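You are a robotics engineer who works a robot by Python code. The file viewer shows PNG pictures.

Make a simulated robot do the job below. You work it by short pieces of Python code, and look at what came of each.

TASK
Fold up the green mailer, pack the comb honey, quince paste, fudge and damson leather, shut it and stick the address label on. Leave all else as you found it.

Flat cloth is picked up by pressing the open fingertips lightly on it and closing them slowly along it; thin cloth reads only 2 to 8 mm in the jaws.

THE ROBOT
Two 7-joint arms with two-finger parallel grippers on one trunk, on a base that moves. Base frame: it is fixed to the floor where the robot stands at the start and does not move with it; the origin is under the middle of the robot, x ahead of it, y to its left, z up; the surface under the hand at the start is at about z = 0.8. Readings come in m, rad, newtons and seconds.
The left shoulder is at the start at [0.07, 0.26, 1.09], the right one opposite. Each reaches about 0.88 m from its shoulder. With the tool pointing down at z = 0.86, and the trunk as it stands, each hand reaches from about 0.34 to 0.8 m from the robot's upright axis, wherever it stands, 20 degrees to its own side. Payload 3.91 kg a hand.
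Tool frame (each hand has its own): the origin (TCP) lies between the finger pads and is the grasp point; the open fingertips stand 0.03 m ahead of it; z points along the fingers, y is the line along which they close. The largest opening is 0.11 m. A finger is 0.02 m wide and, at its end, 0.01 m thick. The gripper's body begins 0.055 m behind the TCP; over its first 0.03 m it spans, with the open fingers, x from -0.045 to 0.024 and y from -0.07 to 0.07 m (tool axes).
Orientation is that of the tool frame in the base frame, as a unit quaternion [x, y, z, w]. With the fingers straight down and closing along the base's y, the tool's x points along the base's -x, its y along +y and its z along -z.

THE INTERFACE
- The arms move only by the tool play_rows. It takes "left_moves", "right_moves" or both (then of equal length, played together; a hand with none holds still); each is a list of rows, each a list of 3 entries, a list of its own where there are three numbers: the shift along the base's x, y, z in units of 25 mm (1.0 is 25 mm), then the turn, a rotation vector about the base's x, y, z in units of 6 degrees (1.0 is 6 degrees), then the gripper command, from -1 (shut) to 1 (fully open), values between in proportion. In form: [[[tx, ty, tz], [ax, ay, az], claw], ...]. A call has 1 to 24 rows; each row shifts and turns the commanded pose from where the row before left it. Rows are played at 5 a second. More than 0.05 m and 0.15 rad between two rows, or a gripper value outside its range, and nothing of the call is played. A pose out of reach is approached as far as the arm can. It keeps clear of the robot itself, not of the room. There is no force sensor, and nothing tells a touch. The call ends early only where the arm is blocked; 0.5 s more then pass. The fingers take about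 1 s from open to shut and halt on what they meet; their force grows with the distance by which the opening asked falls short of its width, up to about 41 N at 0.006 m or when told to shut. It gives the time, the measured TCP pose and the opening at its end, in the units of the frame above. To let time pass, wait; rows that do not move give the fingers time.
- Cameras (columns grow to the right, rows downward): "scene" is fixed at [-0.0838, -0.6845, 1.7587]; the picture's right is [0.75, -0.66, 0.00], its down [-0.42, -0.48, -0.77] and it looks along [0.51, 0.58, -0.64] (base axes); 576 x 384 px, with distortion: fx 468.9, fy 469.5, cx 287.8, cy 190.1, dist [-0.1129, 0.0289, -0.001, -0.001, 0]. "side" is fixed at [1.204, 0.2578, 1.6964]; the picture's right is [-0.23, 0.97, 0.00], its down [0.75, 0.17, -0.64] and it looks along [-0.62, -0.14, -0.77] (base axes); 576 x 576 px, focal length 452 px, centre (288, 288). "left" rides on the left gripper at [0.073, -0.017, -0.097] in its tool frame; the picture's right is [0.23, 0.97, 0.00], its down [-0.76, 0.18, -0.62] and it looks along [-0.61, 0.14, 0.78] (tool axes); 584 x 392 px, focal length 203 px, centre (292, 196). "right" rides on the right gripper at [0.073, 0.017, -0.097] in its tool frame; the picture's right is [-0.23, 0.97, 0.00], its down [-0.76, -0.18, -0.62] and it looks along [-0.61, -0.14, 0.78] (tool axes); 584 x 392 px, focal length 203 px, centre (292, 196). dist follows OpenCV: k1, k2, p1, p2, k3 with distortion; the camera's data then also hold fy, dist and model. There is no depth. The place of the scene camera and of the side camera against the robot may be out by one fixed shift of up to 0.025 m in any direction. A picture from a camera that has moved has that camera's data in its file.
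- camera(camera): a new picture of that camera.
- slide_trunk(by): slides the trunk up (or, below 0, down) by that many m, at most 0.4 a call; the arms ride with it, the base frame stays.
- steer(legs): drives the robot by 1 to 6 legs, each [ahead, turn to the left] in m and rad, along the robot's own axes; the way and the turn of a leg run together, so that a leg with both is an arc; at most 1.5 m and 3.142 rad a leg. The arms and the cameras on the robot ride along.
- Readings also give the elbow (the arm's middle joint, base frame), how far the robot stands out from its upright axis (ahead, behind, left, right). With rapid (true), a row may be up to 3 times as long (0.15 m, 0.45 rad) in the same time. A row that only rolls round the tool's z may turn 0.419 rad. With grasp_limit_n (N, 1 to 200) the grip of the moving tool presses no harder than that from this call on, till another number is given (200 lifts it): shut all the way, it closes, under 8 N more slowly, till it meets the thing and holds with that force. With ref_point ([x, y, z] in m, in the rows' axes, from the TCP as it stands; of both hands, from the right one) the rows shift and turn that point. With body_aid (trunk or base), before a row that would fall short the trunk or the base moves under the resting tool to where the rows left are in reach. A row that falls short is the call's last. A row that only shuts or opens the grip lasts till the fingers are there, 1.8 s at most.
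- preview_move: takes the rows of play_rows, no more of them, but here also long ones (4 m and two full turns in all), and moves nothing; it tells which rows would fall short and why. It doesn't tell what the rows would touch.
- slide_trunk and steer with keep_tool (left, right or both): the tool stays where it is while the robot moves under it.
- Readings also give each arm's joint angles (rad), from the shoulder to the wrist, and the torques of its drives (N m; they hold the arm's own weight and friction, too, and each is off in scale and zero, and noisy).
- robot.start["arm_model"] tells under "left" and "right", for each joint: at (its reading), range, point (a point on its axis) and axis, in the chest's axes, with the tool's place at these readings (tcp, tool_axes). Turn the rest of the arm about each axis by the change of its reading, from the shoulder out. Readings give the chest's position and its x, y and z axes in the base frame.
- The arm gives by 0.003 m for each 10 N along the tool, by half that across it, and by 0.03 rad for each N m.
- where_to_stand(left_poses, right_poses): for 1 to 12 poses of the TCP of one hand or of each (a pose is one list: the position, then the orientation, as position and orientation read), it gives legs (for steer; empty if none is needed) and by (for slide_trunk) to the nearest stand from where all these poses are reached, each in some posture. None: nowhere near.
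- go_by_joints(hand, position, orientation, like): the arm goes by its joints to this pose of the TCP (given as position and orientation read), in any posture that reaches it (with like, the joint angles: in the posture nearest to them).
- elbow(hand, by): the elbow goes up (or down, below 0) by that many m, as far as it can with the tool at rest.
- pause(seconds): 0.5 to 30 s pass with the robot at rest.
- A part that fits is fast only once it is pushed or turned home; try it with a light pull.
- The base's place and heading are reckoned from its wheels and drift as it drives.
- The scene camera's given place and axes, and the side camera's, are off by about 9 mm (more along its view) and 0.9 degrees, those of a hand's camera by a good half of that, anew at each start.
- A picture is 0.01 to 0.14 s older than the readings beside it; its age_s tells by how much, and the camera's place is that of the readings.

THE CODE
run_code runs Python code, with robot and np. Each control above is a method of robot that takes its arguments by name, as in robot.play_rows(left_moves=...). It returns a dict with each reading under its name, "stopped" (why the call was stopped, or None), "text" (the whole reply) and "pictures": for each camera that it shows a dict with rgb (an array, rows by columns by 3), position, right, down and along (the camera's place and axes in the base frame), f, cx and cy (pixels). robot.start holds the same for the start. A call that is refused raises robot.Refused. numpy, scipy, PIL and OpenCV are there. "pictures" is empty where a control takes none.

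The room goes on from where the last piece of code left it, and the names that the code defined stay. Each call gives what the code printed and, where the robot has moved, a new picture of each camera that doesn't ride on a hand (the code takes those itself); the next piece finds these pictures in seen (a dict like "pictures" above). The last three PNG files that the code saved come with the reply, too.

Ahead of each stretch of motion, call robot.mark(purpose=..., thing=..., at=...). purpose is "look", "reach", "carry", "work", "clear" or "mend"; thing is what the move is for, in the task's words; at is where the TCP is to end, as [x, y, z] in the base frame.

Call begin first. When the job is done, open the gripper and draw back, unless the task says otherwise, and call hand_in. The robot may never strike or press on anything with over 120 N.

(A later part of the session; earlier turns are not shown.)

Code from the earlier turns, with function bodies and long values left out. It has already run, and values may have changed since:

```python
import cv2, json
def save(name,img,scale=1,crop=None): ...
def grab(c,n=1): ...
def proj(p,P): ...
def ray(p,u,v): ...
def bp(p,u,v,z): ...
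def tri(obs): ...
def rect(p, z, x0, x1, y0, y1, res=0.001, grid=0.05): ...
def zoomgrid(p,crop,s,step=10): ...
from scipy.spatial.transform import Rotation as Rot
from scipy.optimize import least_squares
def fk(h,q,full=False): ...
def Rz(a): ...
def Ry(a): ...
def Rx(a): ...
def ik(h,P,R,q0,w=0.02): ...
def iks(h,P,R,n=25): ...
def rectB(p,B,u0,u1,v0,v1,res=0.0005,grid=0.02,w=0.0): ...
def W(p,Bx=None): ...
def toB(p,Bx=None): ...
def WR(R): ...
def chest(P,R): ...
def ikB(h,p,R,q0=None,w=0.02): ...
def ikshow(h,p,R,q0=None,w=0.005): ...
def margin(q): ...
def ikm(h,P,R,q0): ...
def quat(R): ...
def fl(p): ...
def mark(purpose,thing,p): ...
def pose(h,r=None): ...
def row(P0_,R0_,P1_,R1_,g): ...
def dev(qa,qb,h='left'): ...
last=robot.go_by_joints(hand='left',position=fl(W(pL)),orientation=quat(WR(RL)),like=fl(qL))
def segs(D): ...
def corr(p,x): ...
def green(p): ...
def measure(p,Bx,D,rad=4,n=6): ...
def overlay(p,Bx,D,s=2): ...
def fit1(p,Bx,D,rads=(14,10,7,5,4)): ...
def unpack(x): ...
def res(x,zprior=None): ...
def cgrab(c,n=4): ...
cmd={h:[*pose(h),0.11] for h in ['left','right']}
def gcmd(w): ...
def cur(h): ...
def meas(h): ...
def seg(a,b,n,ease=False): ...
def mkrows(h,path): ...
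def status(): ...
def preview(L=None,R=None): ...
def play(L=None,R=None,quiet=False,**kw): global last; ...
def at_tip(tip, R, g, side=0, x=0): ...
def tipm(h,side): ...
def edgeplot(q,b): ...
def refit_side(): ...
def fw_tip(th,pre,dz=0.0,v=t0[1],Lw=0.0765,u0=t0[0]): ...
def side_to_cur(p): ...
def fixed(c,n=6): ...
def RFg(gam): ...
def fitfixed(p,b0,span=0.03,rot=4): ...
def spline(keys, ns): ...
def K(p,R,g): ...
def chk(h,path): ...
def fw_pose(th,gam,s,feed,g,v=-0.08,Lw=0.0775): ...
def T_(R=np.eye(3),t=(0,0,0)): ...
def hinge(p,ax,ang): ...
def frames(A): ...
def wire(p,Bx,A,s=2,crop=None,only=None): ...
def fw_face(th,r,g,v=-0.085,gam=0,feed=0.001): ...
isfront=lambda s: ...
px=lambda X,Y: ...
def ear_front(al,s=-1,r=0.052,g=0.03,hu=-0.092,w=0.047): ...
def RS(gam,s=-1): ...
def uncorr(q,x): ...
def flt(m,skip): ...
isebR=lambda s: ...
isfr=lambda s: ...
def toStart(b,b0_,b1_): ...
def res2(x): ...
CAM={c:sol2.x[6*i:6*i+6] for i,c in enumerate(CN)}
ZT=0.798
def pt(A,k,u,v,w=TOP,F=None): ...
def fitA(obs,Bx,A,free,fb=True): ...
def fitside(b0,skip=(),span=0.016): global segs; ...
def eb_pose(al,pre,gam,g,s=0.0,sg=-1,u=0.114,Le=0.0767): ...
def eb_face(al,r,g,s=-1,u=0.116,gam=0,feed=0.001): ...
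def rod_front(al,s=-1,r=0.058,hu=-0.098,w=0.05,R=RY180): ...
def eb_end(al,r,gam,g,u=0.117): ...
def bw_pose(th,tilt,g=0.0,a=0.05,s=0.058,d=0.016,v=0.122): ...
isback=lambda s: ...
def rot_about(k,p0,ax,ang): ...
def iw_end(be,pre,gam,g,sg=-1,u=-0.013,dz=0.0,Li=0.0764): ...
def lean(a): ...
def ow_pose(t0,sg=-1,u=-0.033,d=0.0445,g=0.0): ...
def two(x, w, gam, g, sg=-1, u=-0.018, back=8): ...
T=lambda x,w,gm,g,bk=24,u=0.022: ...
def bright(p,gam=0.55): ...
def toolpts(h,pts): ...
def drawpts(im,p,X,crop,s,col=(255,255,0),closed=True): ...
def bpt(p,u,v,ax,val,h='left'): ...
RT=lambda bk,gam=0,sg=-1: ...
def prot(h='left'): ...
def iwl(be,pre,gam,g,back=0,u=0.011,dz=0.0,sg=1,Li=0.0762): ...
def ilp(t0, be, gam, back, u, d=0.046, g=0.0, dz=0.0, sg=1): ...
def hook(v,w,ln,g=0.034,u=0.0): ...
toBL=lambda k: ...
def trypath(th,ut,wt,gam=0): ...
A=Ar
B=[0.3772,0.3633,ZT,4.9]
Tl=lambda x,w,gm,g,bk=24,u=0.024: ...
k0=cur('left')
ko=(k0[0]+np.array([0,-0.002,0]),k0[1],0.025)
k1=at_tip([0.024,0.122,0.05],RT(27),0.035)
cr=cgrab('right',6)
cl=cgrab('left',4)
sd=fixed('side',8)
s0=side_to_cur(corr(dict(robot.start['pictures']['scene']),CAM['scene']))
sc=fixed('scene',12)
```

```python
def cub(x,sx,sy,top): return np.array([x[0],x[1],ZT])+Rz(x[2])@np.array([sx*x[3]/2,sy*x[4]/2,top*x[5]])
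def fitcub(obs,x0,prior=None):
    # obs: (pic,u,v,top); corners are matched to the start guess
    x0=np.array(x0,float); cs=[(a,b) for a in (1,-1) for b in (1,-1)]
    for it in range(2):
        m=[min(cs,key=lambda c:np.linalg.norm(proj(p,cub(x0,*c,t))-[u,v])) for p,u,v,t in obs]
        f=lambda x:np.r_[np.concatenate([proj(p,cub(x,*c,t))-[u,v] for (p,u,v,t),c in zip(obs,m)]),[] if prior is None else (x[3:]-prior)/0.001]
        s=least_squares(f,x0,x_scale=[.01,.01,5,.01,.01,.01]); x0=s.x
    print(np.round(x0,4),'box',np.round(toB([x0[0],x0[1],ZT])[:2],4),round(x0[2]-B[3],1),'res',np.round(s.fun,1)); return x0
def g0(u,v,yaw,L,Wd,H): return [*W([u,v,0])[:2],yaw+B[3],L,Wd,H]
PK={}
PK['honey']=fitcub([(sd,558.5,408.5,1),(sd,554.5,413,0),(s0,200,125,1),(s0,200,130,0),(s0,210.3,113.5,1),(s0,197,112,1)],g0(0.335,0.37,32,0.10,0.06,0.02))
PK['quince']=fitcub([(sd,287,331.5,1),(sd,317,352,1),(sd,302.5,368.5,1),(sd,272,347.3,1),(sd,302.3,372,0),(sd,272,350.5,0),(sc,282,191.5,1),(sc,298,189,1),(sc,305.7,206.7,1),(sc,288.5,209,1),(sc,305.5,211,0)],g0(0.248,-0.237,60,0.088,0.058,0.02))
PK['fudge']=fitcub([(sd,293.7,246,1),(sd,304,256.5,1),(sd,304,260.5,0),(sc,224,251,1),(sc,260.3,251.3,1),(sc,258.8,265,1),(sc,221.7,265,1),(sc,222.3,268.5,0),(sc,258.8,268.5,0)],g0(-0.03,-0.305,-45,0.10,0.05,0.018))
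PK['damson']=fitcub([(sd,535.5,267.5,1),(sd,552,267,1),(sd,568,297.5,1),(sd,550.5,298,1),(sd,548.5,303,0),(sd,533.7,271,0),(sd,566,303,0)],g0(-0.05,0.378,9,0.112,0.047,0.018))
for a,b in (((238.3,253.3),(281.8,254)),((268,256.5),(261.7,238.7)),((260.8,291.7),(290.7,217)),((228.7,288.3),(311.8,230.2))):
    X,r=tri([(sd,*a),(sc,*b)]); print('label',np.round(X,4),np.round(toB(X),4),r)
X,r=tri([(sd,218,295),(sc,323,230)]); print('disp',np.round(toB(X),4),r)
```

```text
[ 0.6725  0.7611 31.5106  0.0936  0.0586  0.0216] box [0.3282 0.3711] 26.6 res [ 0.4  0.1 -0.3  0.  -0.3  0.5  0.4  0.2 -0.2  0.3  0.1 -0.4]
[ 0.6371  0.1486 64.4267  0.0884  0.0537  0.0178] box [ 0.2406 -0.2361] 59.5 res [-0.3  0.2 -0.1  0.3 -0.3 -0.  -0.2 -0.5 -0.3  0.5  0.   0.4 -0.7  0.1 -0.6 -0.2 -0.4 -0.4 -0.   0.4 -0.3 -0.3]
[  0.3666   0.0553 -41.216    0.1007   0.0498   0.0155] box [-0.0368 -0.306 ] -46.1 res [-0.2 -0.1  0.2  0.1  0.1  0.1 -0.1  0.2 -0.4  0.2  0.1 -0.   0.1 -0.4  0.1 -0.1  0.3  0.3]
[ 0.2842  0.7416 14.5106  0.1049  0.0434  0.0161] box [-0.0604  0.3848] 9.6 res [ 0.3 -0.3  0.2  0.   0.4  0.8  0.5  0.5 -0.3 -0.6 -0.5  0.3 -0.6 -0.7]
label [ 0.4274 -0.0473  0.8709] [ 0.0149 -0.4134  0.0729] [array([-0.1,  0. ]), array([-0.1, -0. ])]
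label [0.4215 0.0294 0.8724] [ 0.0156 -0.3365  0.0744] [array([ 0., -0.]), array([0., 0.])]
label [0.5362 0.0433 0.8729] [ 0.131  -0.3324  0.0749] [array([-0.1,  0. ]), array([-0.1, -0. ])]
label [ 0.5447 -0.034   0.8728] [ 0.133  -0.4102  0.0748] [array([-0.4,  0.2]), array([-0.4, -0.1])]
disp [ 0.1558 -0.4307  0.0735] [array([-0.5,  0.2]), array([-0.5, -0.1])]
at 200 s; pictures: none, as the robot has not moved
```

```python
def grasp(name,th,g=None,dw=0.0,back=0.0,flip=0):
    x=PK[name]; c=toB([x[0],x[1],ZT]); yaw=x[2]-B[3]+flip
    R=Rz(yaw)@RT(th); tip=c+Rz(yaw)@np.array([0.004,0,0])+[0,0,0.003+0.01*np.sin(np.radians(th))+dw]
    return at_tip(tip+back*(-R[:,2]),R,x[4]+0.03 if g is None else g)
def q7(k): return fl(np.r_[W(k[0]),Rot.from_matrix(WR(k[1])).as_quat()])
print({k:last[k] for k in last if 'chest' in k or 'out' in k})
for th in (25,35):
    print(th,robot.where_to_stand(left_poses=[q7(grasp('honey',th)),q7(grasp('honey',th,back=0.06))])['text'])
    print(th,robot.where_to_stand(right_poses=[q7(grasp('quince',th)),q7(grasp('quince',th,back=0.06))])['text'])
```

```text
{"left joints allow a turn about the tool's z of": [3.316, -2.967], 'stands out': [0.499, 0.284, 0.348, 0.335], 'chest position': [-0.0635, 0.3762, 1.3423], 'chest axes': [[0.9973, 0.0734, 0.001], [-0.0735, 0.9973, 0.0004], [-0.001, -0.0005, 1.0]]}
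25 legs: [[0.075, 0.0]]
by: -0.2
25 legs: [[0.075, 0.0]]
by: -0.1
35 legs: [[0.075, 0.0]]
by: -0.2
35 legs: [[0.075, 0.0]]
by: -0.1
at 200 s; pictures: scene, side
```

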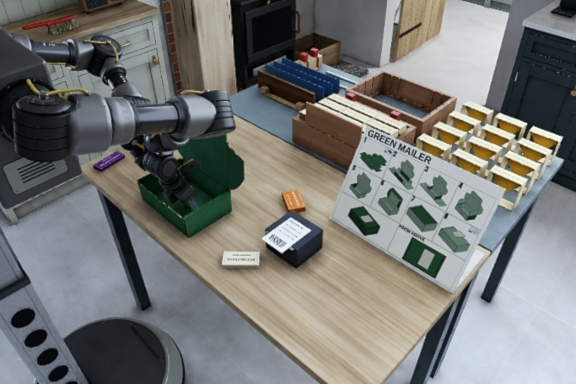

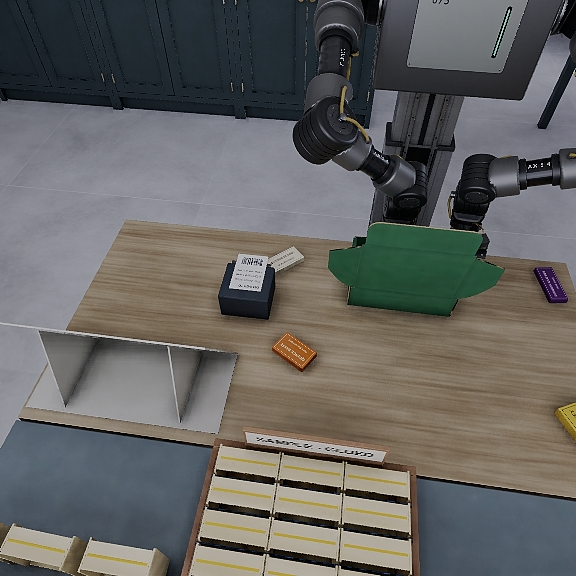

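```python
def ik(h,k,dz=0.0,fwd=0.0,q0=None):
    P=W(k[0])-np.array([0,0,dz])-fwd*np.array(last['chest axes'][0]); R=WR(k[1])
    q,e,er=ikm(h,*chest(P,R),np.array(last[h+'_joint angles']) if q0 is None else q0)
    return q,e,er
def show(h,k,dz=0,fwd=0):
    q,e,er=ik(h,k,dz,fwd); return '%s e%.1f/%.1f m%.2f'%(np.round(q,2),e*1e3,np.degrees(er),margin(q))
for dz in (-0.1,-0.15,-0.2,-0.25,-0.3):
    print('dz',dz)
    for th in (25,40):
        print('  honey',th,show('left',grasp('honey',th),dz)); print('  quince',th,show('right',grasp('quince',th),dz))
    print('  placeL',show('left',at_tip([0.012,0.05,0.01],RT(25),0.06),dz)); print('  overL',show('left',at_tip([0.0,0.06,0.105],RT(25),0.06),dz))
    print('  overR',show('right',at_tip([0.0,-0.06,0.105],RT(25),0.06),dz))
```

```text
dz -0.1
  honey 25 [ 1.16  0.27 -0.97  0.5  -0.89 -0.76 -1.36] e0.1/0.0 m0.47
  quince 25 [ 1.35  0.54 -1.79  0.95 -0.83  0.28 -2.12] e0.0/0.0 m0.64
  honey 40 [ 1.02  0.42 -1.1   0.96 -0.65 -0.94 -1.27] e0.0/0.0 m0.82
  quince 40 [ 1.24  0.67 -1.69  1.03 -0.6   0.37 -2.16] e0.0/0.0 m0.84
  placeL [ 1.52 -0.18 -2.16  1.85 -1.23 -0.58  0.51] e0.0/0.0 m0.22
  overL [ 1.84 -0.21 -2.13  2.09 -1.19 -0.4   0.72] e0.0/0.0 m0.19
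  overR [ 1.84  0.   -2.22  2.29 -1.15 -0.55  0.64] e0.1/0.0 m0.22
dz -0.15
  honey 25 [ 1.29  0.31 -1.2   0.6  -1.08 -0.63 -1.08] e0.1/0.0 m0.38
  quince 25 [ 1.45  0.58 -1.8   1.06 -0.88  0.27 -2.06] e0.0/0.0 m0.58
  honey 40 [ 1.01  0.43 -0.92  1.07 -0.79 -1.07 -1.28] e0.0/0.0 m0.68
  quince 40 [ 1.32  0.72 -1.65  1.15 -0.68  0.33 -2.12] e0.0/0.0 m0.78
  placeL [ 1.69 -0.2  -2.15  1.96 -1.21 -0.48  0.61] e0.0/0.0 m0.20
  overL [ 1.98 -0.19 -2.07  2.16 -1.16 -0.28  0.74] e0.0/0.0 m0.21
  overR [ 1.99  0.02 -2.17  2.36 -1.12 -0.43  0.66] e0.1/0.0 m0.15
dz -0.2
  honey 25 [ 1.5   0.33 -1.71  0.73 -1.14 -0.26 -0.71] e0.0/0.0 m0.33
  quince 25 [ 1.56  0.61 -1.83  1.15 -0.93  0.3  -1.99] e0.0/0.0 m0.54
  honey 40 [ 1.23  0.47 -1.18  1.09 -1.07 -0.93 -0.88] e0.0/0.0 m0.40
  quince 40 [ 1.41  0.76 -1.65  1.23 -0.75  0.32 -2.07] e0.0/0.0 m0.71
  placeL [ 1.84 -0.21 -2.11  2.04 -1.19 -0.37  0.66] e0.0/0.0 m0.19
  overL [ 2.12 -0.16 -2.01  2.19 -1.13 -0.16  0.73] e0.0/0.0 m0.24
  overR [ 2.14  0.06 -2.11  2.4  -1.09 -0.29  0.65] e0.1/0.0 m0.12
dz -0.25
  honey 25 [ 1.64  0.33 -1.88  0.81 -1.16 -0.12 -0.59] e0.0/0.0 m0.30
  quince 25 [ 1.67  0.62 -1.87  1.2  -0.97  0.34 -1.94] e0.0/0.0 m0.50
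  honey 40 [ 1.56  0.46 -1.72  1.16 -1.12 -0.59 -0.48] e0.0/0.0 m0.34
  quince 40 [ 1.51  0.79 -1.66  1.3  -0.81  0.33 -2.01] e0.0/0.0 m0.66
  placeL [ 1.99 -0.19 -2.06  2.1  -1.16 -0.25  0.68] e0.0/0.0 m0.21
  overL [ 2.25 -0.11 -1.95  2.2  -1.1  -0.03  0.69] e0.0/0.0 m0.29
  overR [ 2.26  0.12 -2.04  2.4  -1.08 -0.14  0.61] e0.1/0.0 m0.11
dz -0.3
  honey 25 [ 1.76  0.32 -1.99  0.85 -1.18 -0.   -0.53] e0.0/0.0 m0.28
  quince 25 [ 1.78  0.62 -1.92  1.22 -1.    0.41 -1.89] e0.0/0.0 m0.47
  honey 40 [ 1.72  0.44 -1.88  1.2  -1.15 -0.45 -0.37] e0.0/0.0 m0.31
  quince 40 [ 1.62  0.8  -1.69  1.33 -0.86  0.37 -1.95] e0.0/0.0 m0.61
  placeL [ 2.12 -0.16 -2.01  2.13 -1.13 -0.13  0.67] e0.0/0.0 m0.24
  overL [ 2.36 -0.06 -1.9   2.18 -1.09  0.1   0.64] e0.0/0.0 m0.33
  overR [ 2.37  0.18 -1.97  2.38 -1.08  0.02  0.55] e0.1/0.0 m0.13
at 200 s; pictures: none, as the robot has not moved
```

```python
gh=PK['honey'][4]+0.03; gq=PK['quince'][4]+0.03
pl=spline([cur('left'),at_tip([0.005,0.128,0.10],RT(26),0.04),at_tip([0.005,0.20,0.11],RT(25),0.055),at_tip([0.04,0.29,0.11],Rz(6)@RT(25),0.07)],[3,3,3])
pr=spline([cur('right'),at_tip([-0.012,-0.04,0.06],RT(21),0.03),at_tip([-0.015,-0.08,0.108],RT(23),0.035),at_tip([-0.01,-0.19,0.118],RT(25),0.05),at_tip([0.03,-0.268,0.118],Rz(10)@RT(25),0.06)],[2,2,3,2])
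print(chk('left',pl),chk('right',pr))
if preview(L=pl,R=pr):
    mark('reach','comb honey',pl[-1][0])
    if play(L=pl,R=pr):
        last=robot.slide_trunk(by=-0.13,keep_tool='both'); print(last['stopped'],last['chest position']); status()
hl=grasp('honey',26,back=0.065); hr=grasp('quince',25,back=0.065)
pl=spline([cur('left'),at_tip([0.2,0.335,0.10],Rz(20)@RT(26),gh),hl],[5,5])
pr=spline([cur('right'),at_tip([0.15,-0.275,0.115],Rz(40)@RT(25),0.075),hr],[5,5])
print(chk('left',pl),chk('right',pr)); preview(L=pl+[grasp('honey',26)],R=pr+[grasp('quince',25)])
```

```text
(np.float64(0.03563177141080949), np.float64(2.000000000000002)) (np.float64(0.04869611974091526), np.float64(5.0))
preview: every row is in reach
left pos [ 24.7 287.6 135.4] err [-1.9 -0.9 -3.6] rot err [-0.15  0.53 -0.7 ] g 69.7/70.0 [ 1.5   0.56 -2.16  2.13 -1.06 -0.79  0.04]
right pos [  15.4 -270.6  147.6] err [-1.2 -0.3  0.6] rot err [-0.58  0.29 -0.66] g 59.8/60.0 [ 1.49  0.93 -2.11  2.14 -0.76 -0.7  -0.78]
None [-0.0627, 0.3749, 1.2103]
left pos [ 25.  287.3 135.3] err [-1.5 -1.3 -3.7] rot err [-0.04  0.53 -0.68] g 69.7/70.0 [ 1.84  0.55 -2.09  2.37 -1.27 -0.51  0.31]
right pos [  15.4 -270.3  147.7] err [-1.3  0.   0.7] rot err [-0.58  0.29 -0.66] g 59.8/60.0 [ 1.86  0.95 -2.06  2.36 -1.1  -0.46 -0.44]
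(np.float64(0.03779875997771046), np.float64(2.8070982854111155)) (np.float64(0.028419312946930553), np.float64(6.000000000000009))
preview: every row is in reach
at 206 s; pictures: scene, side
```

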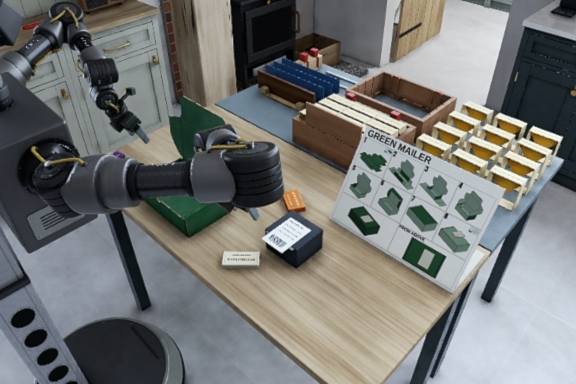

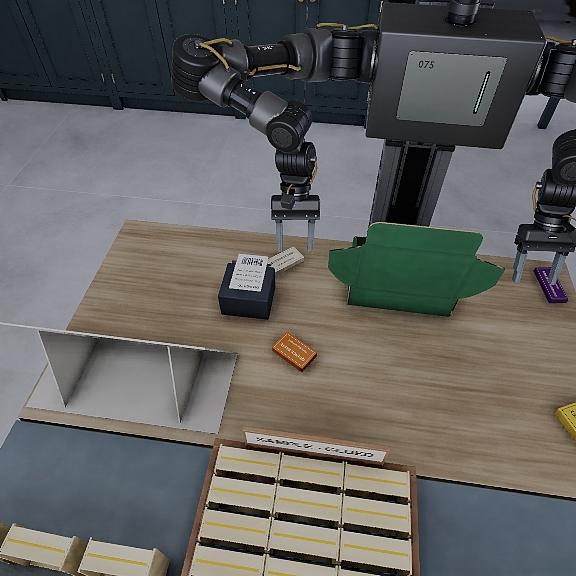

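```python
PLa=cgrab('left',6); PRa=cgrab('right',6)
mark('reach','comb honey',hl[0]); play(L=pl,R=pr)
cl=cgrab('left',6); cr=cgrab('right',6)
def drawcub(p,names,s=2):
    im=cv2.resize(np.asarray(bright(p,0.8)['rgb']).clip(0,255).astype(np.uint8),None,fx=s,fy=s,interpolation=cv2.INTER_CUBIC)
    for n in names:
        for t in (0,1):
            X=np.array([cub(PK[n],a,b,t) for a,b in ((1,1),(1,-1),(-1,-1),(-1,1))]); cv2.polylines(im,[((proj(p,X)*s-0.5)*16).astype(np.int32)],True,(255,0,0) if t else (0,0,255),1,cv2.LINE_AA,4)
    return im
save('a.png',drawcub(cl,['honey'])); save('b.png',drawcub(cr,['quince'])); save('c.png',np.vstack([drawcub(PLa,['damson']),drawcub(PRa,['fudge'])]))
```

```text
left pos [292.5 352.3  91.7] err [-1.3 -1.5 -2.9] rot err [-0.55  0.47 -0.65] g 88.5/88.6 [ 1.63  0.36 -2.1   1.06 -0.99 -0.12 -0.35]
right pos [ 220.9 -268.7   95.4] err [-1.  -0.8  0.3] rot err [-0.42 -0.12 -0.5 ] g 83.4/83.7 [ 1.66  0.66 -2.08  1.26 -0.73  0.35 -1.87]
at 210 s; pictures: scene, side, a.png, b.png, c.png
```

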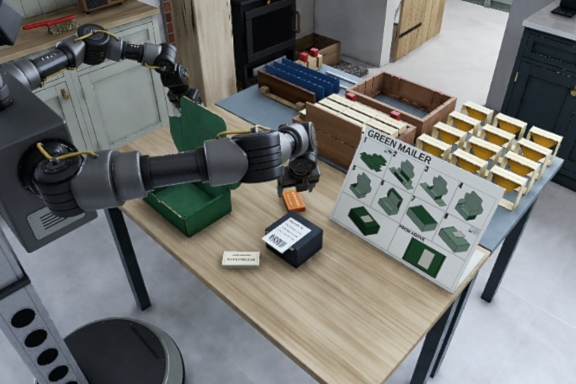

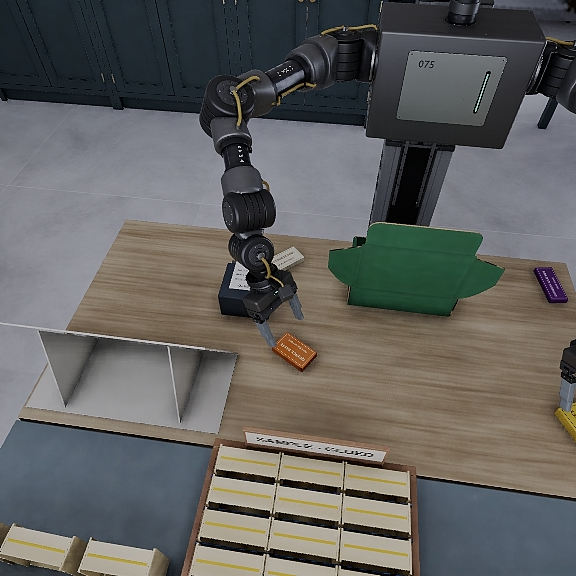

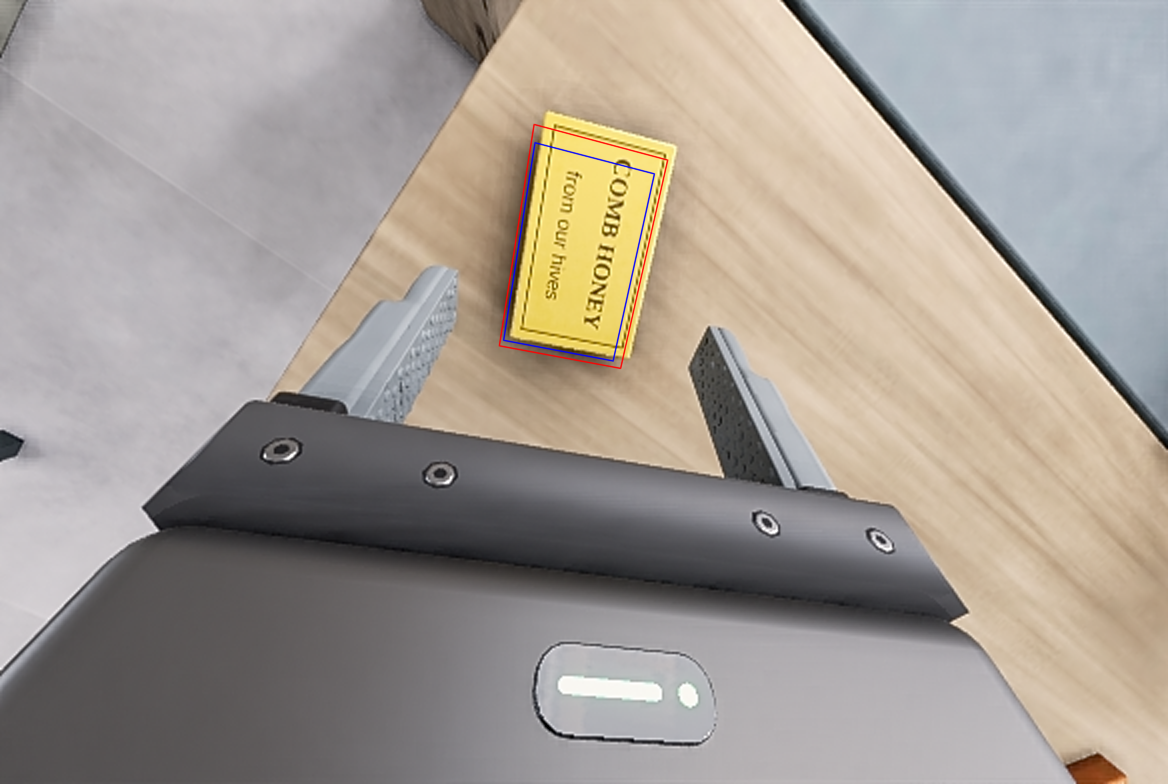

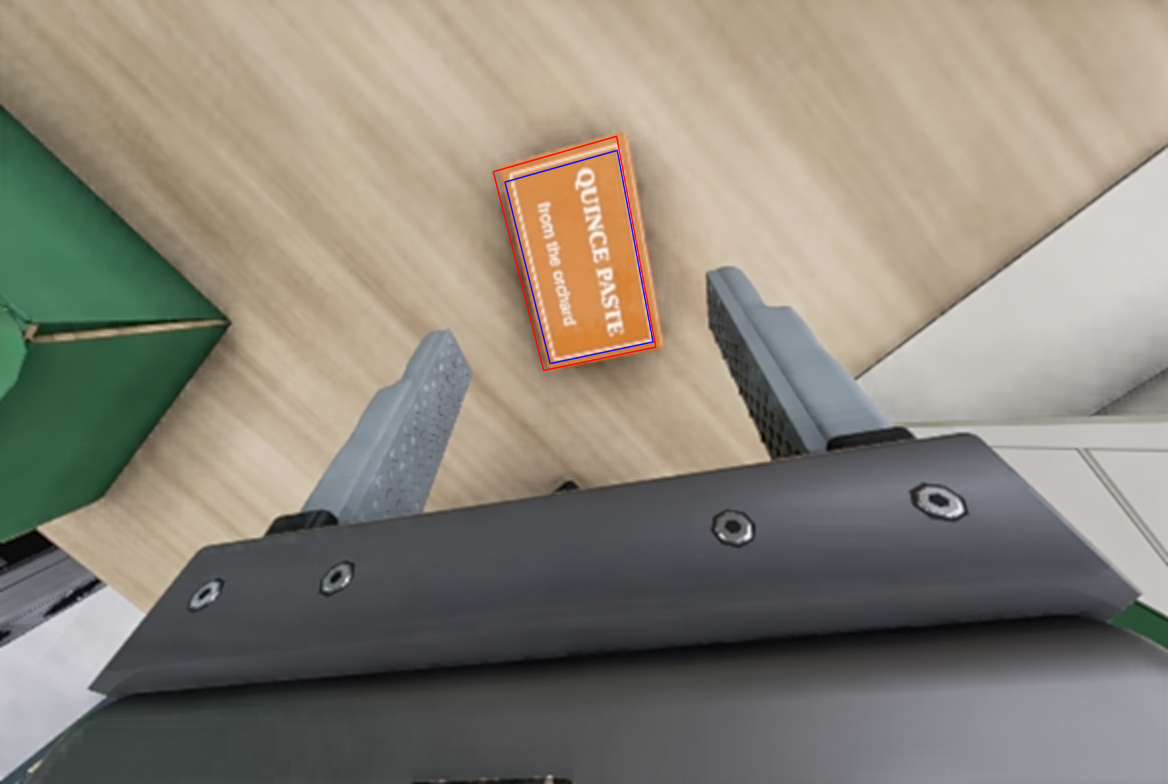

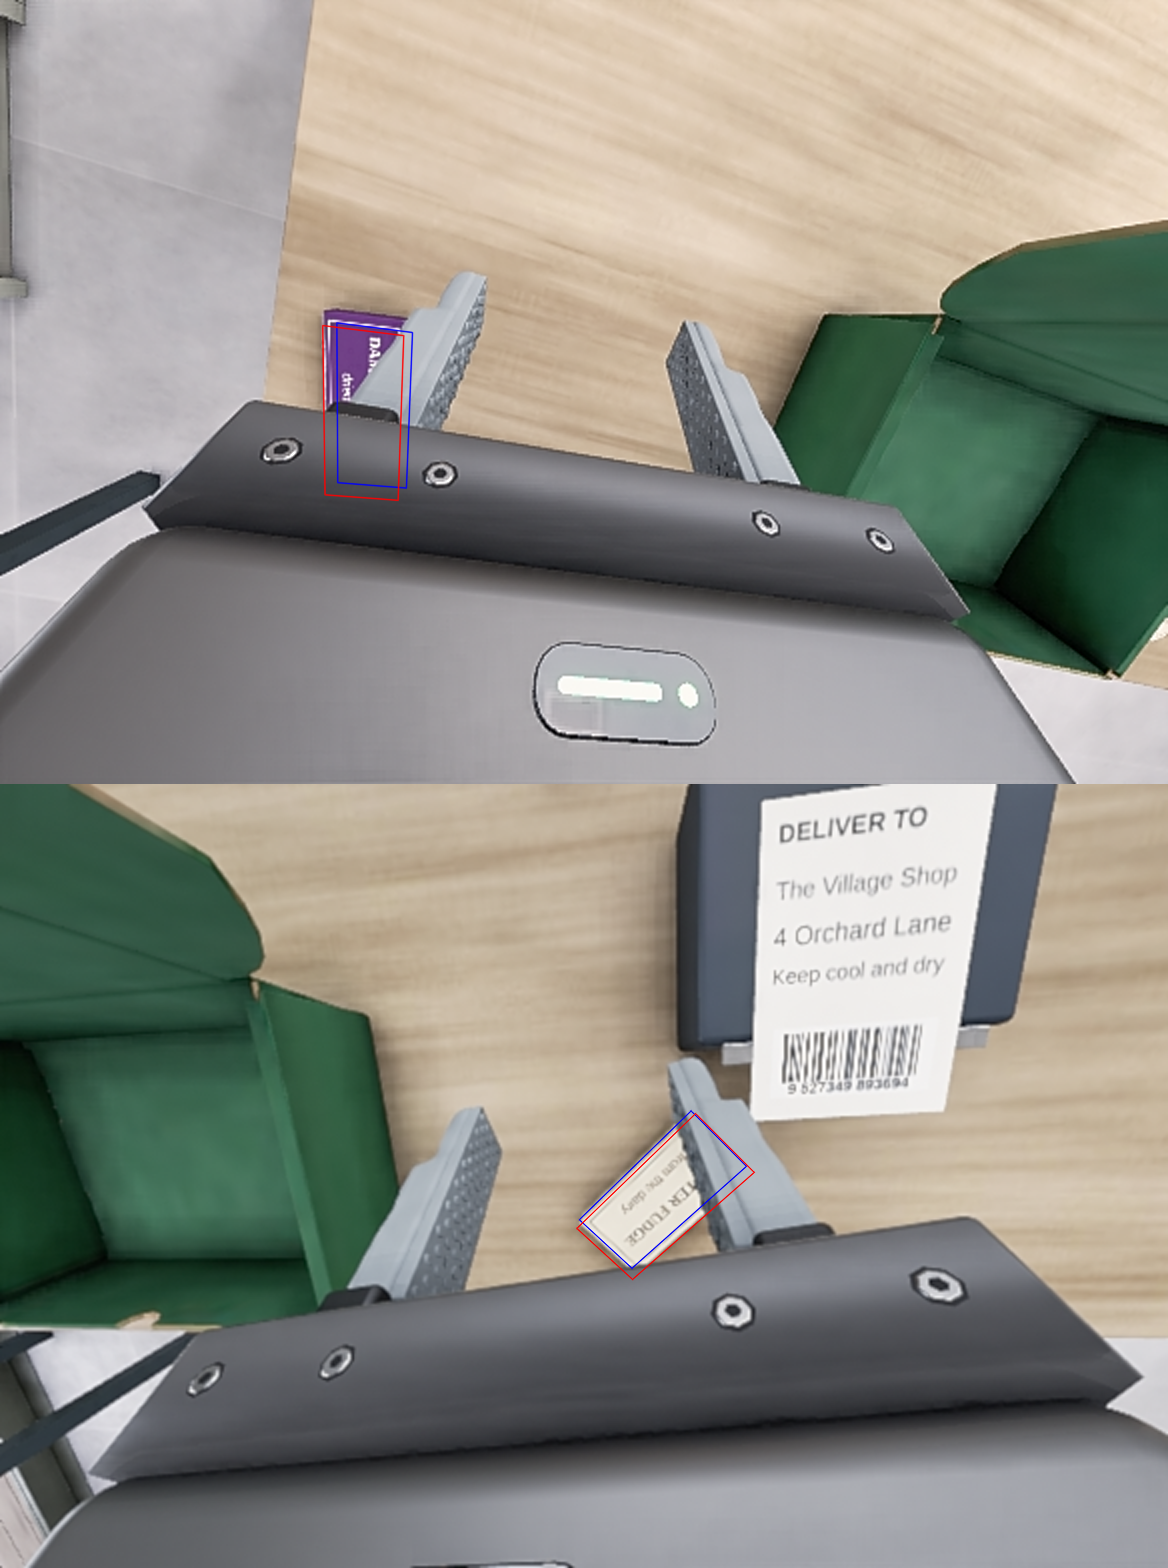

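```python
PK['honey']=fitcub([(cl,273.5,55.5,1),(cl,338.5,73,1),(cl,315,179,1),(cl,254.5,168.5,1)],PK['honey'],PK['honey'][3:].copy())
PK['quince']=fitcub([(cr,249,86,1),(cr,312,66,1),(cr,331.5,172.5,1),(cr,274.5,184,1)],PK['quince'],PK['quince'][3:].copy())
cmd['left'][0]=cmd['left'][0]+WR(np.eye(3))@np.array([-0.0013,-0.0012,-0.0025]); cmd['right'][0]=cmd['right'][0]+WR(np.eye(3))@np.array([-0.001,-0.0005,0.0])
gl=grasp('honey',26,g=0.078,dw=0.001); gr=grasp('quince',25,g=0.073,dw=0.001)
pl=seg(cur('left'),gl,4,'out'); pr=seg(cur('right'),gr,4,'out')
mark('reach','comb honey',gl[0])
if preview(L=pl,R=pr):
    play(L=pl,R=pr)
    play(L=[(gl[0],gl[1],0.0)],R=[(gr[0],gr[1],0.0)],grasp_limit_n=12)
cl=cgrab('left',2); cr=cgrab('right',2)
save('a.png',np.hstack([drawcub(cl,['honey'],1),drawcub(cr,['quince'],1)]))
```

```text
[ 0.6793  0.7611 31.6744  0.0941  0.058   0.0216] box [0.3349 0.3705] 26.8 res [-0.8 -0.   0.5  0.3 -0.   0.2  0.4 -0.6  0.5 -0.6  0. ]
[ 0.6398  0.1476 64.8498  0.0882  0.0542  0.0179] box [ 0.2432 -0.2373] 59.9 res [ 0.1 -0.8 -0.4  0.7  0.1 -0.3  0.2  0.5 -0.2  0.5  0.1]
preview: every row is in reach
left pos [323.7 365.5  36.4] err [-2.3 -0.5 -0.7] rot err [-0.35  0.76 -0.89] g 78.0/78.0 [ 1.48  0.23 -2.15  0.66 -0.88  0.02 -0.5 ]
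right pos [ 239.6 -247.8   38.2] err [ 1.2 -2.2  1. ] rot err [-0.67 -0.34 -0.41] g 73.4/73.0 [ 1.53  0.54 -2.09  1.09 -0.65  0.36 -1.9 ]
left pos [324.4 366.3  37.5] err [-1.6  0.3  0.4] rot err [-0.35  0.76 -0.89] g 57.6/0.0 [ 1.48  0.23 -2.15  0.65 -0.88  0.03 -0.51]
right pos [ 239.3 -248.1   38.4] err [ 0.9 -2.6  1.2] rot err [-0.73 -0.24 -0.39] g 54.6/0.0 [ 1.53  0.54 -2.09  1.08 -0.65  0.36 -1.9 ]
at 214 s; pictures: scene, side, a.png
```

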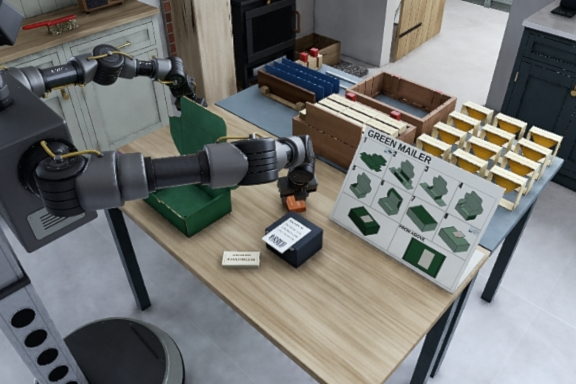

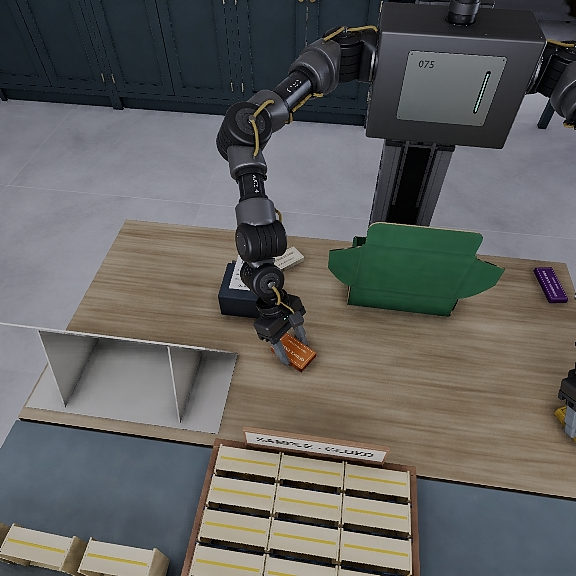

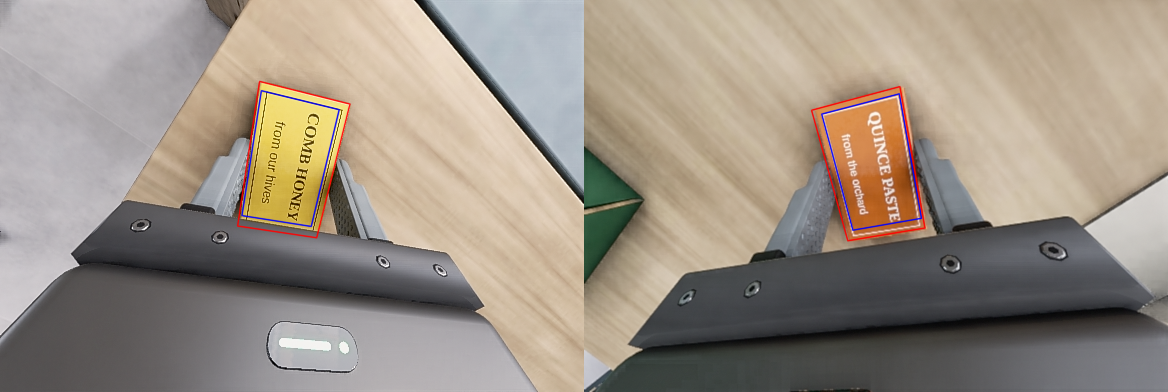

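```python
def up(k,d): return (k[0]+np.array([0,0,d]),k[1],k[2])
def placek(u,v,wb,th,g=0.0,dw=0.001): return at_tip([u+0.004,v,wb+0.003+0.01*np.sin(np.radians(th))+dw],RT(th),g)
l0=cur('left'); r0=cur('right')
pL=placek(0.006,0.048,0.003,26)
pl=spline([l0,(l0[0]+np.array([-0.012,-0.003,0.035]),l0[1],0.0),at_tip([0.19,0.335,0.10],Rz(17)@RT(26),0),at_tip([0.025,0.27,0.112],Rz(4)@RT(26),0),at_tip([0.004,0.12,0.112],RT(26),0),at_tip([0.008,0.052,0.085],RT(26),0),up(pL,0.015),pL],[2,4,5,4,2,2,2])
pr=spline([r0,(r0[0]+np.array([-0.003,-0.003,0.04]),r0[1],0.0),at_tip([0.17,-0.265,0.118],Rz(42)@RT(25),0),at_tip([0.02,-0.255,0.12],Rz(8)@RT(25),0),at_tip([0.0,-0.19,0.118],RT(25),0)],[3,5,8,5])
print(chk('left',pl),chk('right',pr),len(pl),len(pr))
if preview(L=pl,R=pr):
    mark('carry','comb honey',pL[0]); play(L=pl,R=pr)
cl=cgrab('left',4); cr=cgrab('right',4)
save('a.png',wire(bright(cl),B,A,2)); save('b.png',wire(bright(cr),B,A,2))
```

```text
(np.float64(0.04554757844982597), np.float64(2.6000000000000028)) (np.float64(0.025876916610973907), np.float64(4.250000000000007)) 21 21
preview: every row is in reach
left pos [-4.5 49.  40.7] err [-0.5  1.   0.6] rot err [ 0.02  0.68 -0.78] g 57.5/0.0 [ 1.66 -0.23 -2.19  1.94 -1.19 -0.51  0.61]
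right pos [ -12.4 -190.7  147.3] err [ 1.1 -0.7  0.3] rot err [-0.72  0.66 -0.49] g 54.6/0.0 [ 1.9   0.5  -2.15  2.5  -1.24 -0.54  0.35]
at 219 s; pictures: scene, side, a.png, b.png
```

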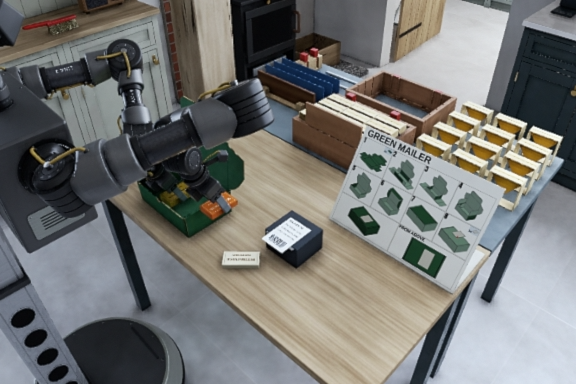

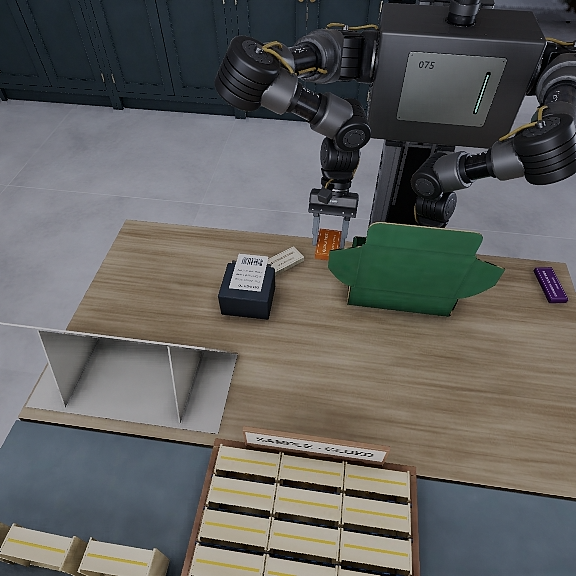

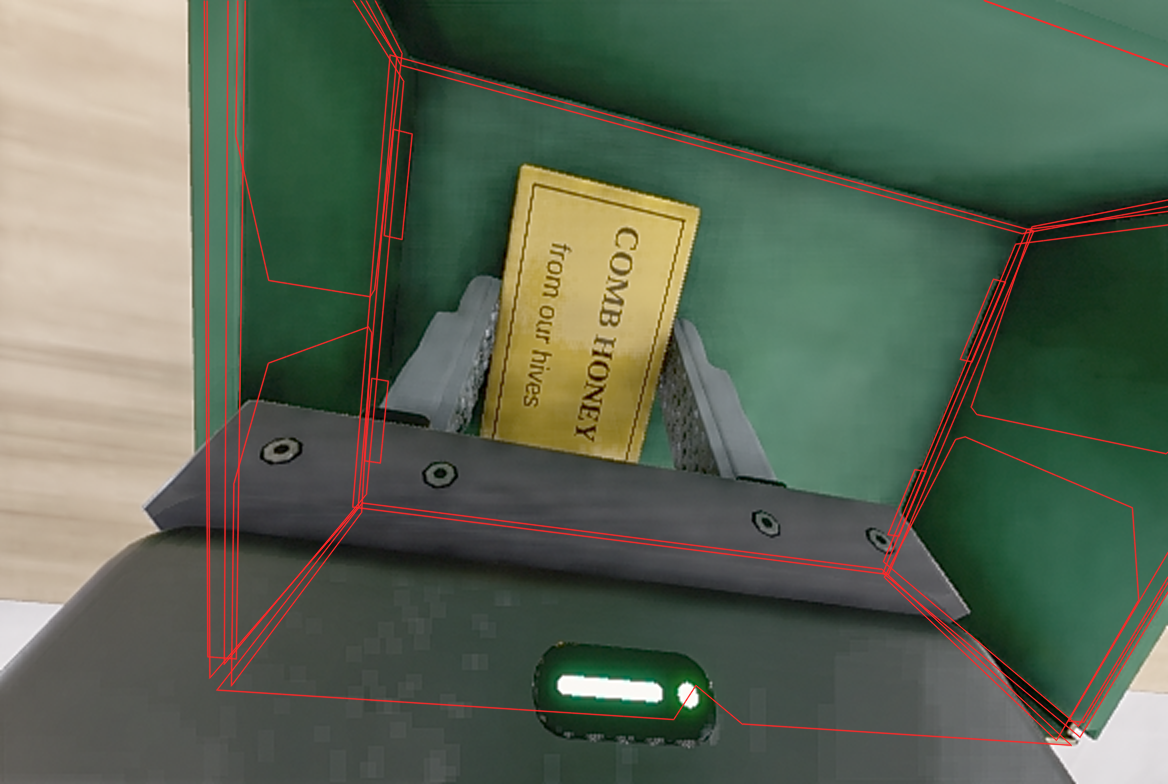

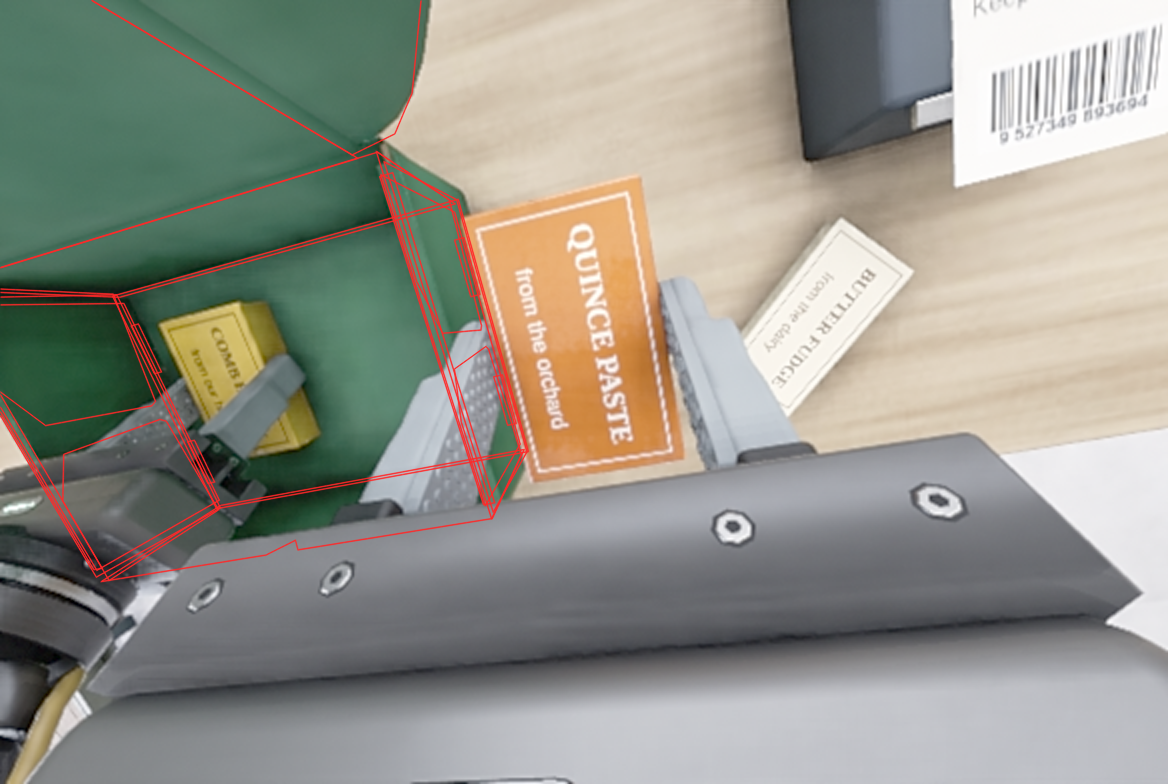

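```python
PRb=cr
PK['fudge']=fitcub([(cr,420.5,109,1),(cr,456.5,136,1),(PRa,290.3,220.5,1)],PK['fudge'],PK['fudge'][3:].copy())
PK['damson']=fitcub([(PLa,162.7,156,1),(sd,535.5,267.5,1),(sd,552,267,1),(sd,568,297.5,1),(sd,550.5,298,1)],PK['damson'],PK['damson'][3:].copy())
l0=cur('left'); r0=cur('right')
hd=grasp('damson',14,back=0.06)
lo=(l0[0],l0[1],0.073)
pl=[lo,lo]+spline([lo,(l0[0]+np.array([-0.004,0.002,0.045]),l0[1],0.073),at_tip([0.004,0.09,0.10],RT(23),0.073),at_tip([-0.01,0.22,0.105],Rz(4)@RT(18),0.073),hd],[2,2,4,6])
pR=placek(0.006,-0.05,0.003,25)
pr=[r0]*5+spline([r0,at_tip([0.004,-0.10,0.112],RT(25),0),at_tip([0.008,-0.054,0.085],RT(25),0),up(pR,0.015),pR],[4,2,3,2])
print(chk('left',pl),chk('right',pr),len(pl),len(pr))
if preview(L=pl+[grasp('damson',14)],R=pr):
    mark('carry','quince paste',pR[0]); play(L=pl,R=pr)
cl=cgrab('left',4); cr=cgrab('right',4)
save('a.png',drawcub(cl,['damson'])); save('b.png',wire(bright(cr),B,A,2))
```

```text
[  0.3701   0.0539 -40.5508   0.1006   0.0494   0.0153] box [-0.0335 -0.3077] -45.5 res [-0.4  0.4  0.6 -0.2 -0.3 -0.3 -0.  -0.4 -0.1]
[ 0.2895  0.7408 13.9408  0.1055  0.0437  0.0172] box [-0.0552  0.3836] 9.0 res [0.5 2.3 0.4 0.6 0.5 1.1 0.6 2.2 0.4 1.8 0.6 0.3 1.2]
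(np.float64(0.03527128651434135), np.float64(1.6005827839490752)) (np.float64(0.029927269737138985), np.float64(1.470035123962951e-15)) 16 16
preview: every row is in reach
left pos [-74.9 380.1  95. ] err [-1.7 -0.6  0.3] rot err [-0.02  0.82 -0.87] g 73.9/73.7 [ 1.97  0.78 -2.53  2.51 -0.93 -0.56  0.07]
right pos [ -2.9 -51.2  41.4] err [ 0.6 -1.2  1.2] rot err [-0.5   0.4  -0.44] g 54.6/0.0 [ 1.64  0.03 -2.2   2.13 -1.21 -0.64  0.53]
at 224 s; pictures: scene, side, a.png, b.png
```

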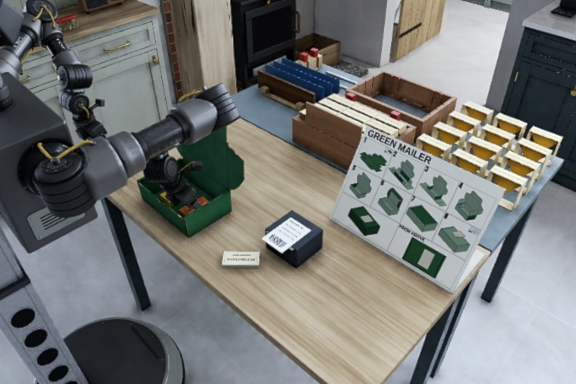

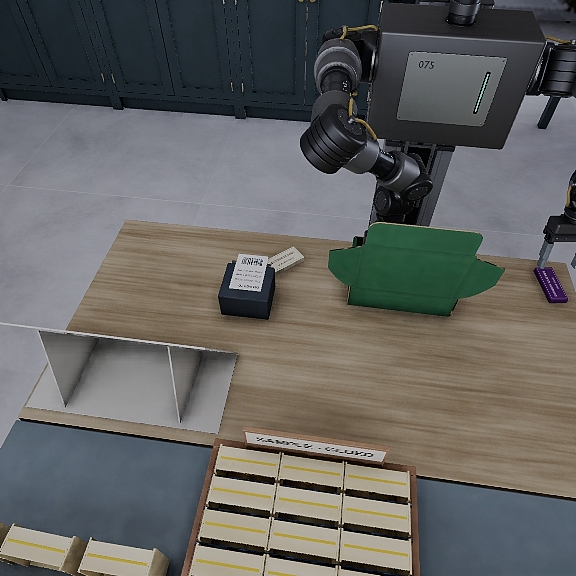

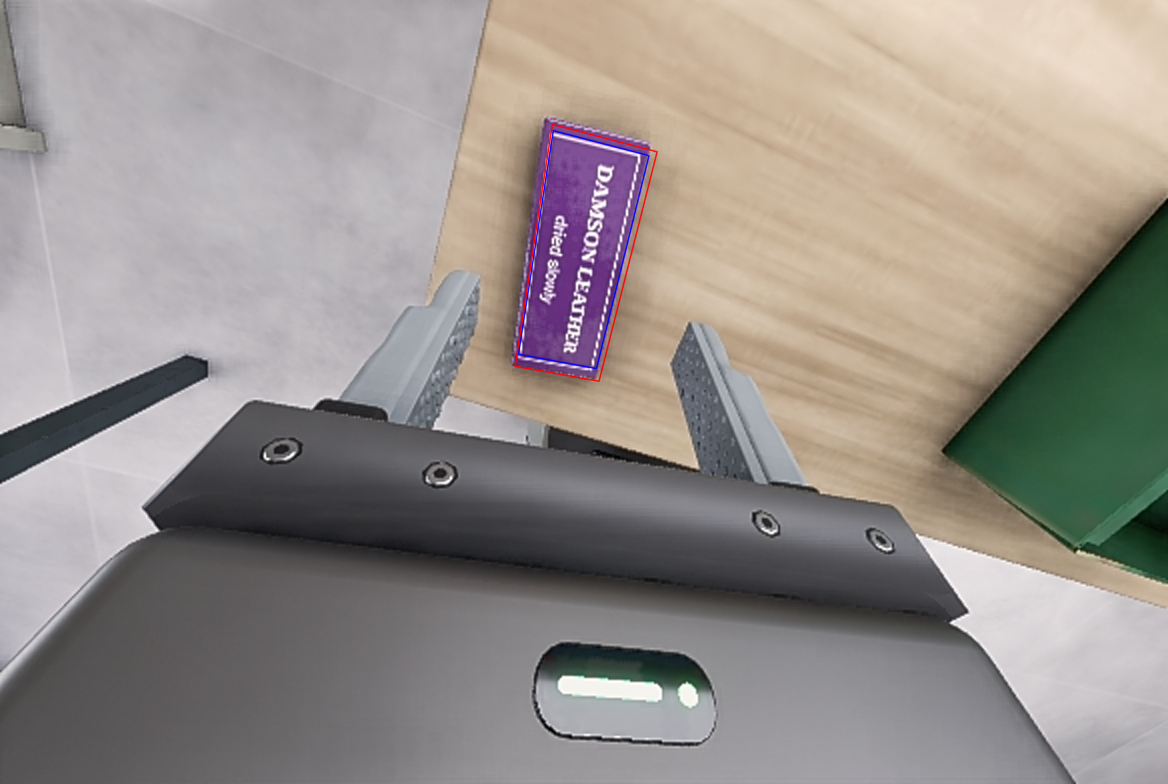

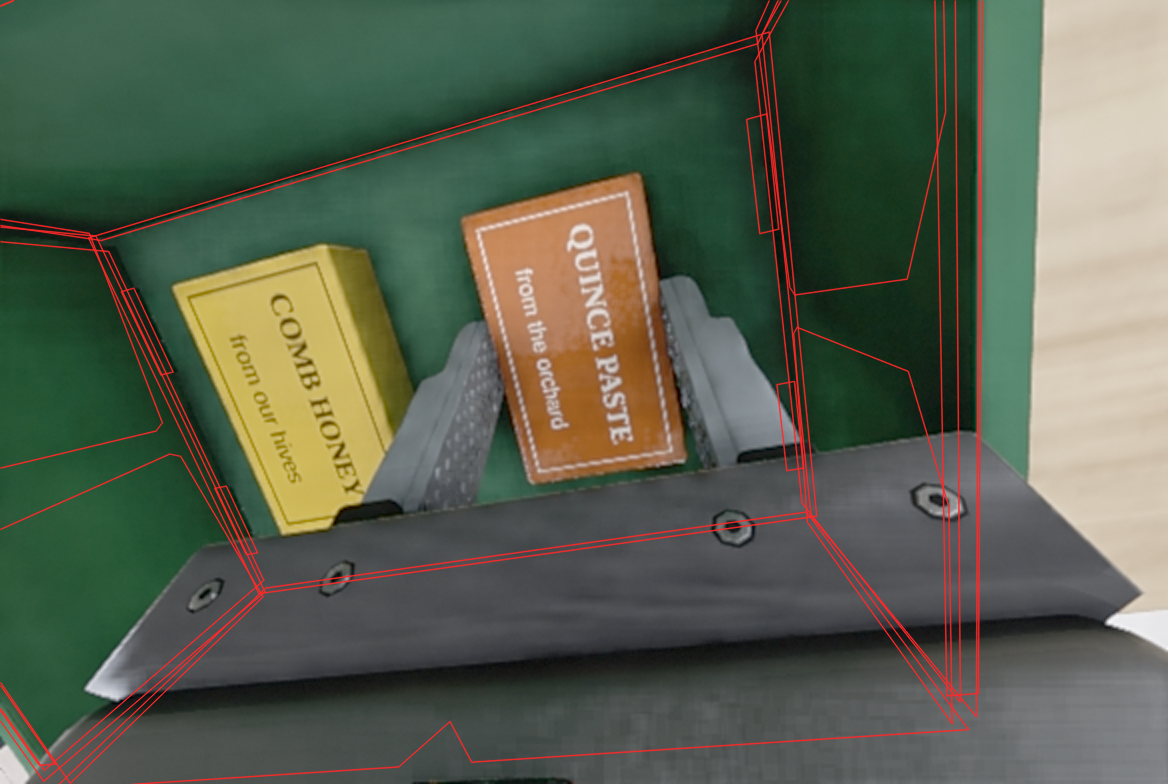

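```python
PK['damson']=fitcub([(cl,273,59,1),(cl,325,72,1),(cl,299,188.5,1),(cl,256.3,182,1)],PK['damson'],PK['damson'][3:].copy())
gl=grasp('damson',14,g=0.062,dw=0.0005); r0=cur('right')
pl=seg(cur('left'),gl,4,'out'); pr=[(r0[0],r0[1],0.069)]*4
mark('reach','damson leather',gl[0])
if preview(L=pl,R=pr):
    play(L=pl,R=pr)
    play(L=[(gl[0],gl[1],0.0)])
    if 0.038<last['left_gripper_width']<0.048:
        mark('carry','damson leather',gl[0]+[0,0,0.12])
        c0=np.array(last['chest position']); last=robot.slide_trunk(by=0.12); dz=np.array(last['chest position'])-c0; print(last['stopped'],dz)
        for h_ in cmd: cmd[h_][0]=cmd[h_][0]+np.array([0,0,0.12])
        status()
cl=cgrab('left',2); cr=cgrab('right',4)
save('a.png',bright(cl,0.8)); save('b.png',wire(bright(cr),B,A,2))
```

```text
[ 0.2906  0.7434 15.0004  0.1056  0.0435  0.0173] box [-0.0538  0.3861] 10.1 res [-0.4  0.2  0.4 -0.1 -0.3  0.1  0.3 -0.2  0.1 -0.2  0. ]
preview: every row is in reach
left pos [-59.5 386.3  37.7] err [-2.   0.9  0.7] rot err [-0.36  0.79 -1.04] g 62.6/62.0 [ 1.67  0.89 -2.29  2.35 -1.02 -0.61 -0.08]
right pos [ -2.5 -51.4  41.2] err [ 1.  -1.4  1. ] rot err [-0.48  0.29 -0.55] g 68.8/69.0 [ 1.64  0.03 -2.2   2.14 -1.22 -0.64  0.53]
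left pos [-59.5 386.1  38.2] err [-2.   0.7  1.2] rot err [-0.06  0.67 -0.64] g 44.7/0.0 [ 1.67  0.88 -2.29  2.35 -1.03 -0.62 -0.06]
right pos [ -2.7 -51.6  41.3] err [ 0.8 -1.6  1.1] rot err [-0.48  0.29 -0.55] g 68.8/69.0 [ 1.64  0.03 -2.2   2.14 -1.22 -0.64  0.53]
None [0.003  0.0011 0.1189]
left pos [-59.  385.7 157.7] err [-1.5  0.3  0.7] rot err [-0.06  0.67 -0.64] g 44.4/0.0 [ 1.67  0.88 -2.29  2.36 -1.03 -0.62 -0.05]
right pos [ -4.2 -50.  160.8] err [-0.7 -0.   0.6] rot err [-0.48  0.4  -0.55] g 68.8/69.0 [ 1.65  0.03 -2.2   2.14 -1.22 -0.63  0.53]
at 229 s; pictures: scene, side, a.png, b.png
```

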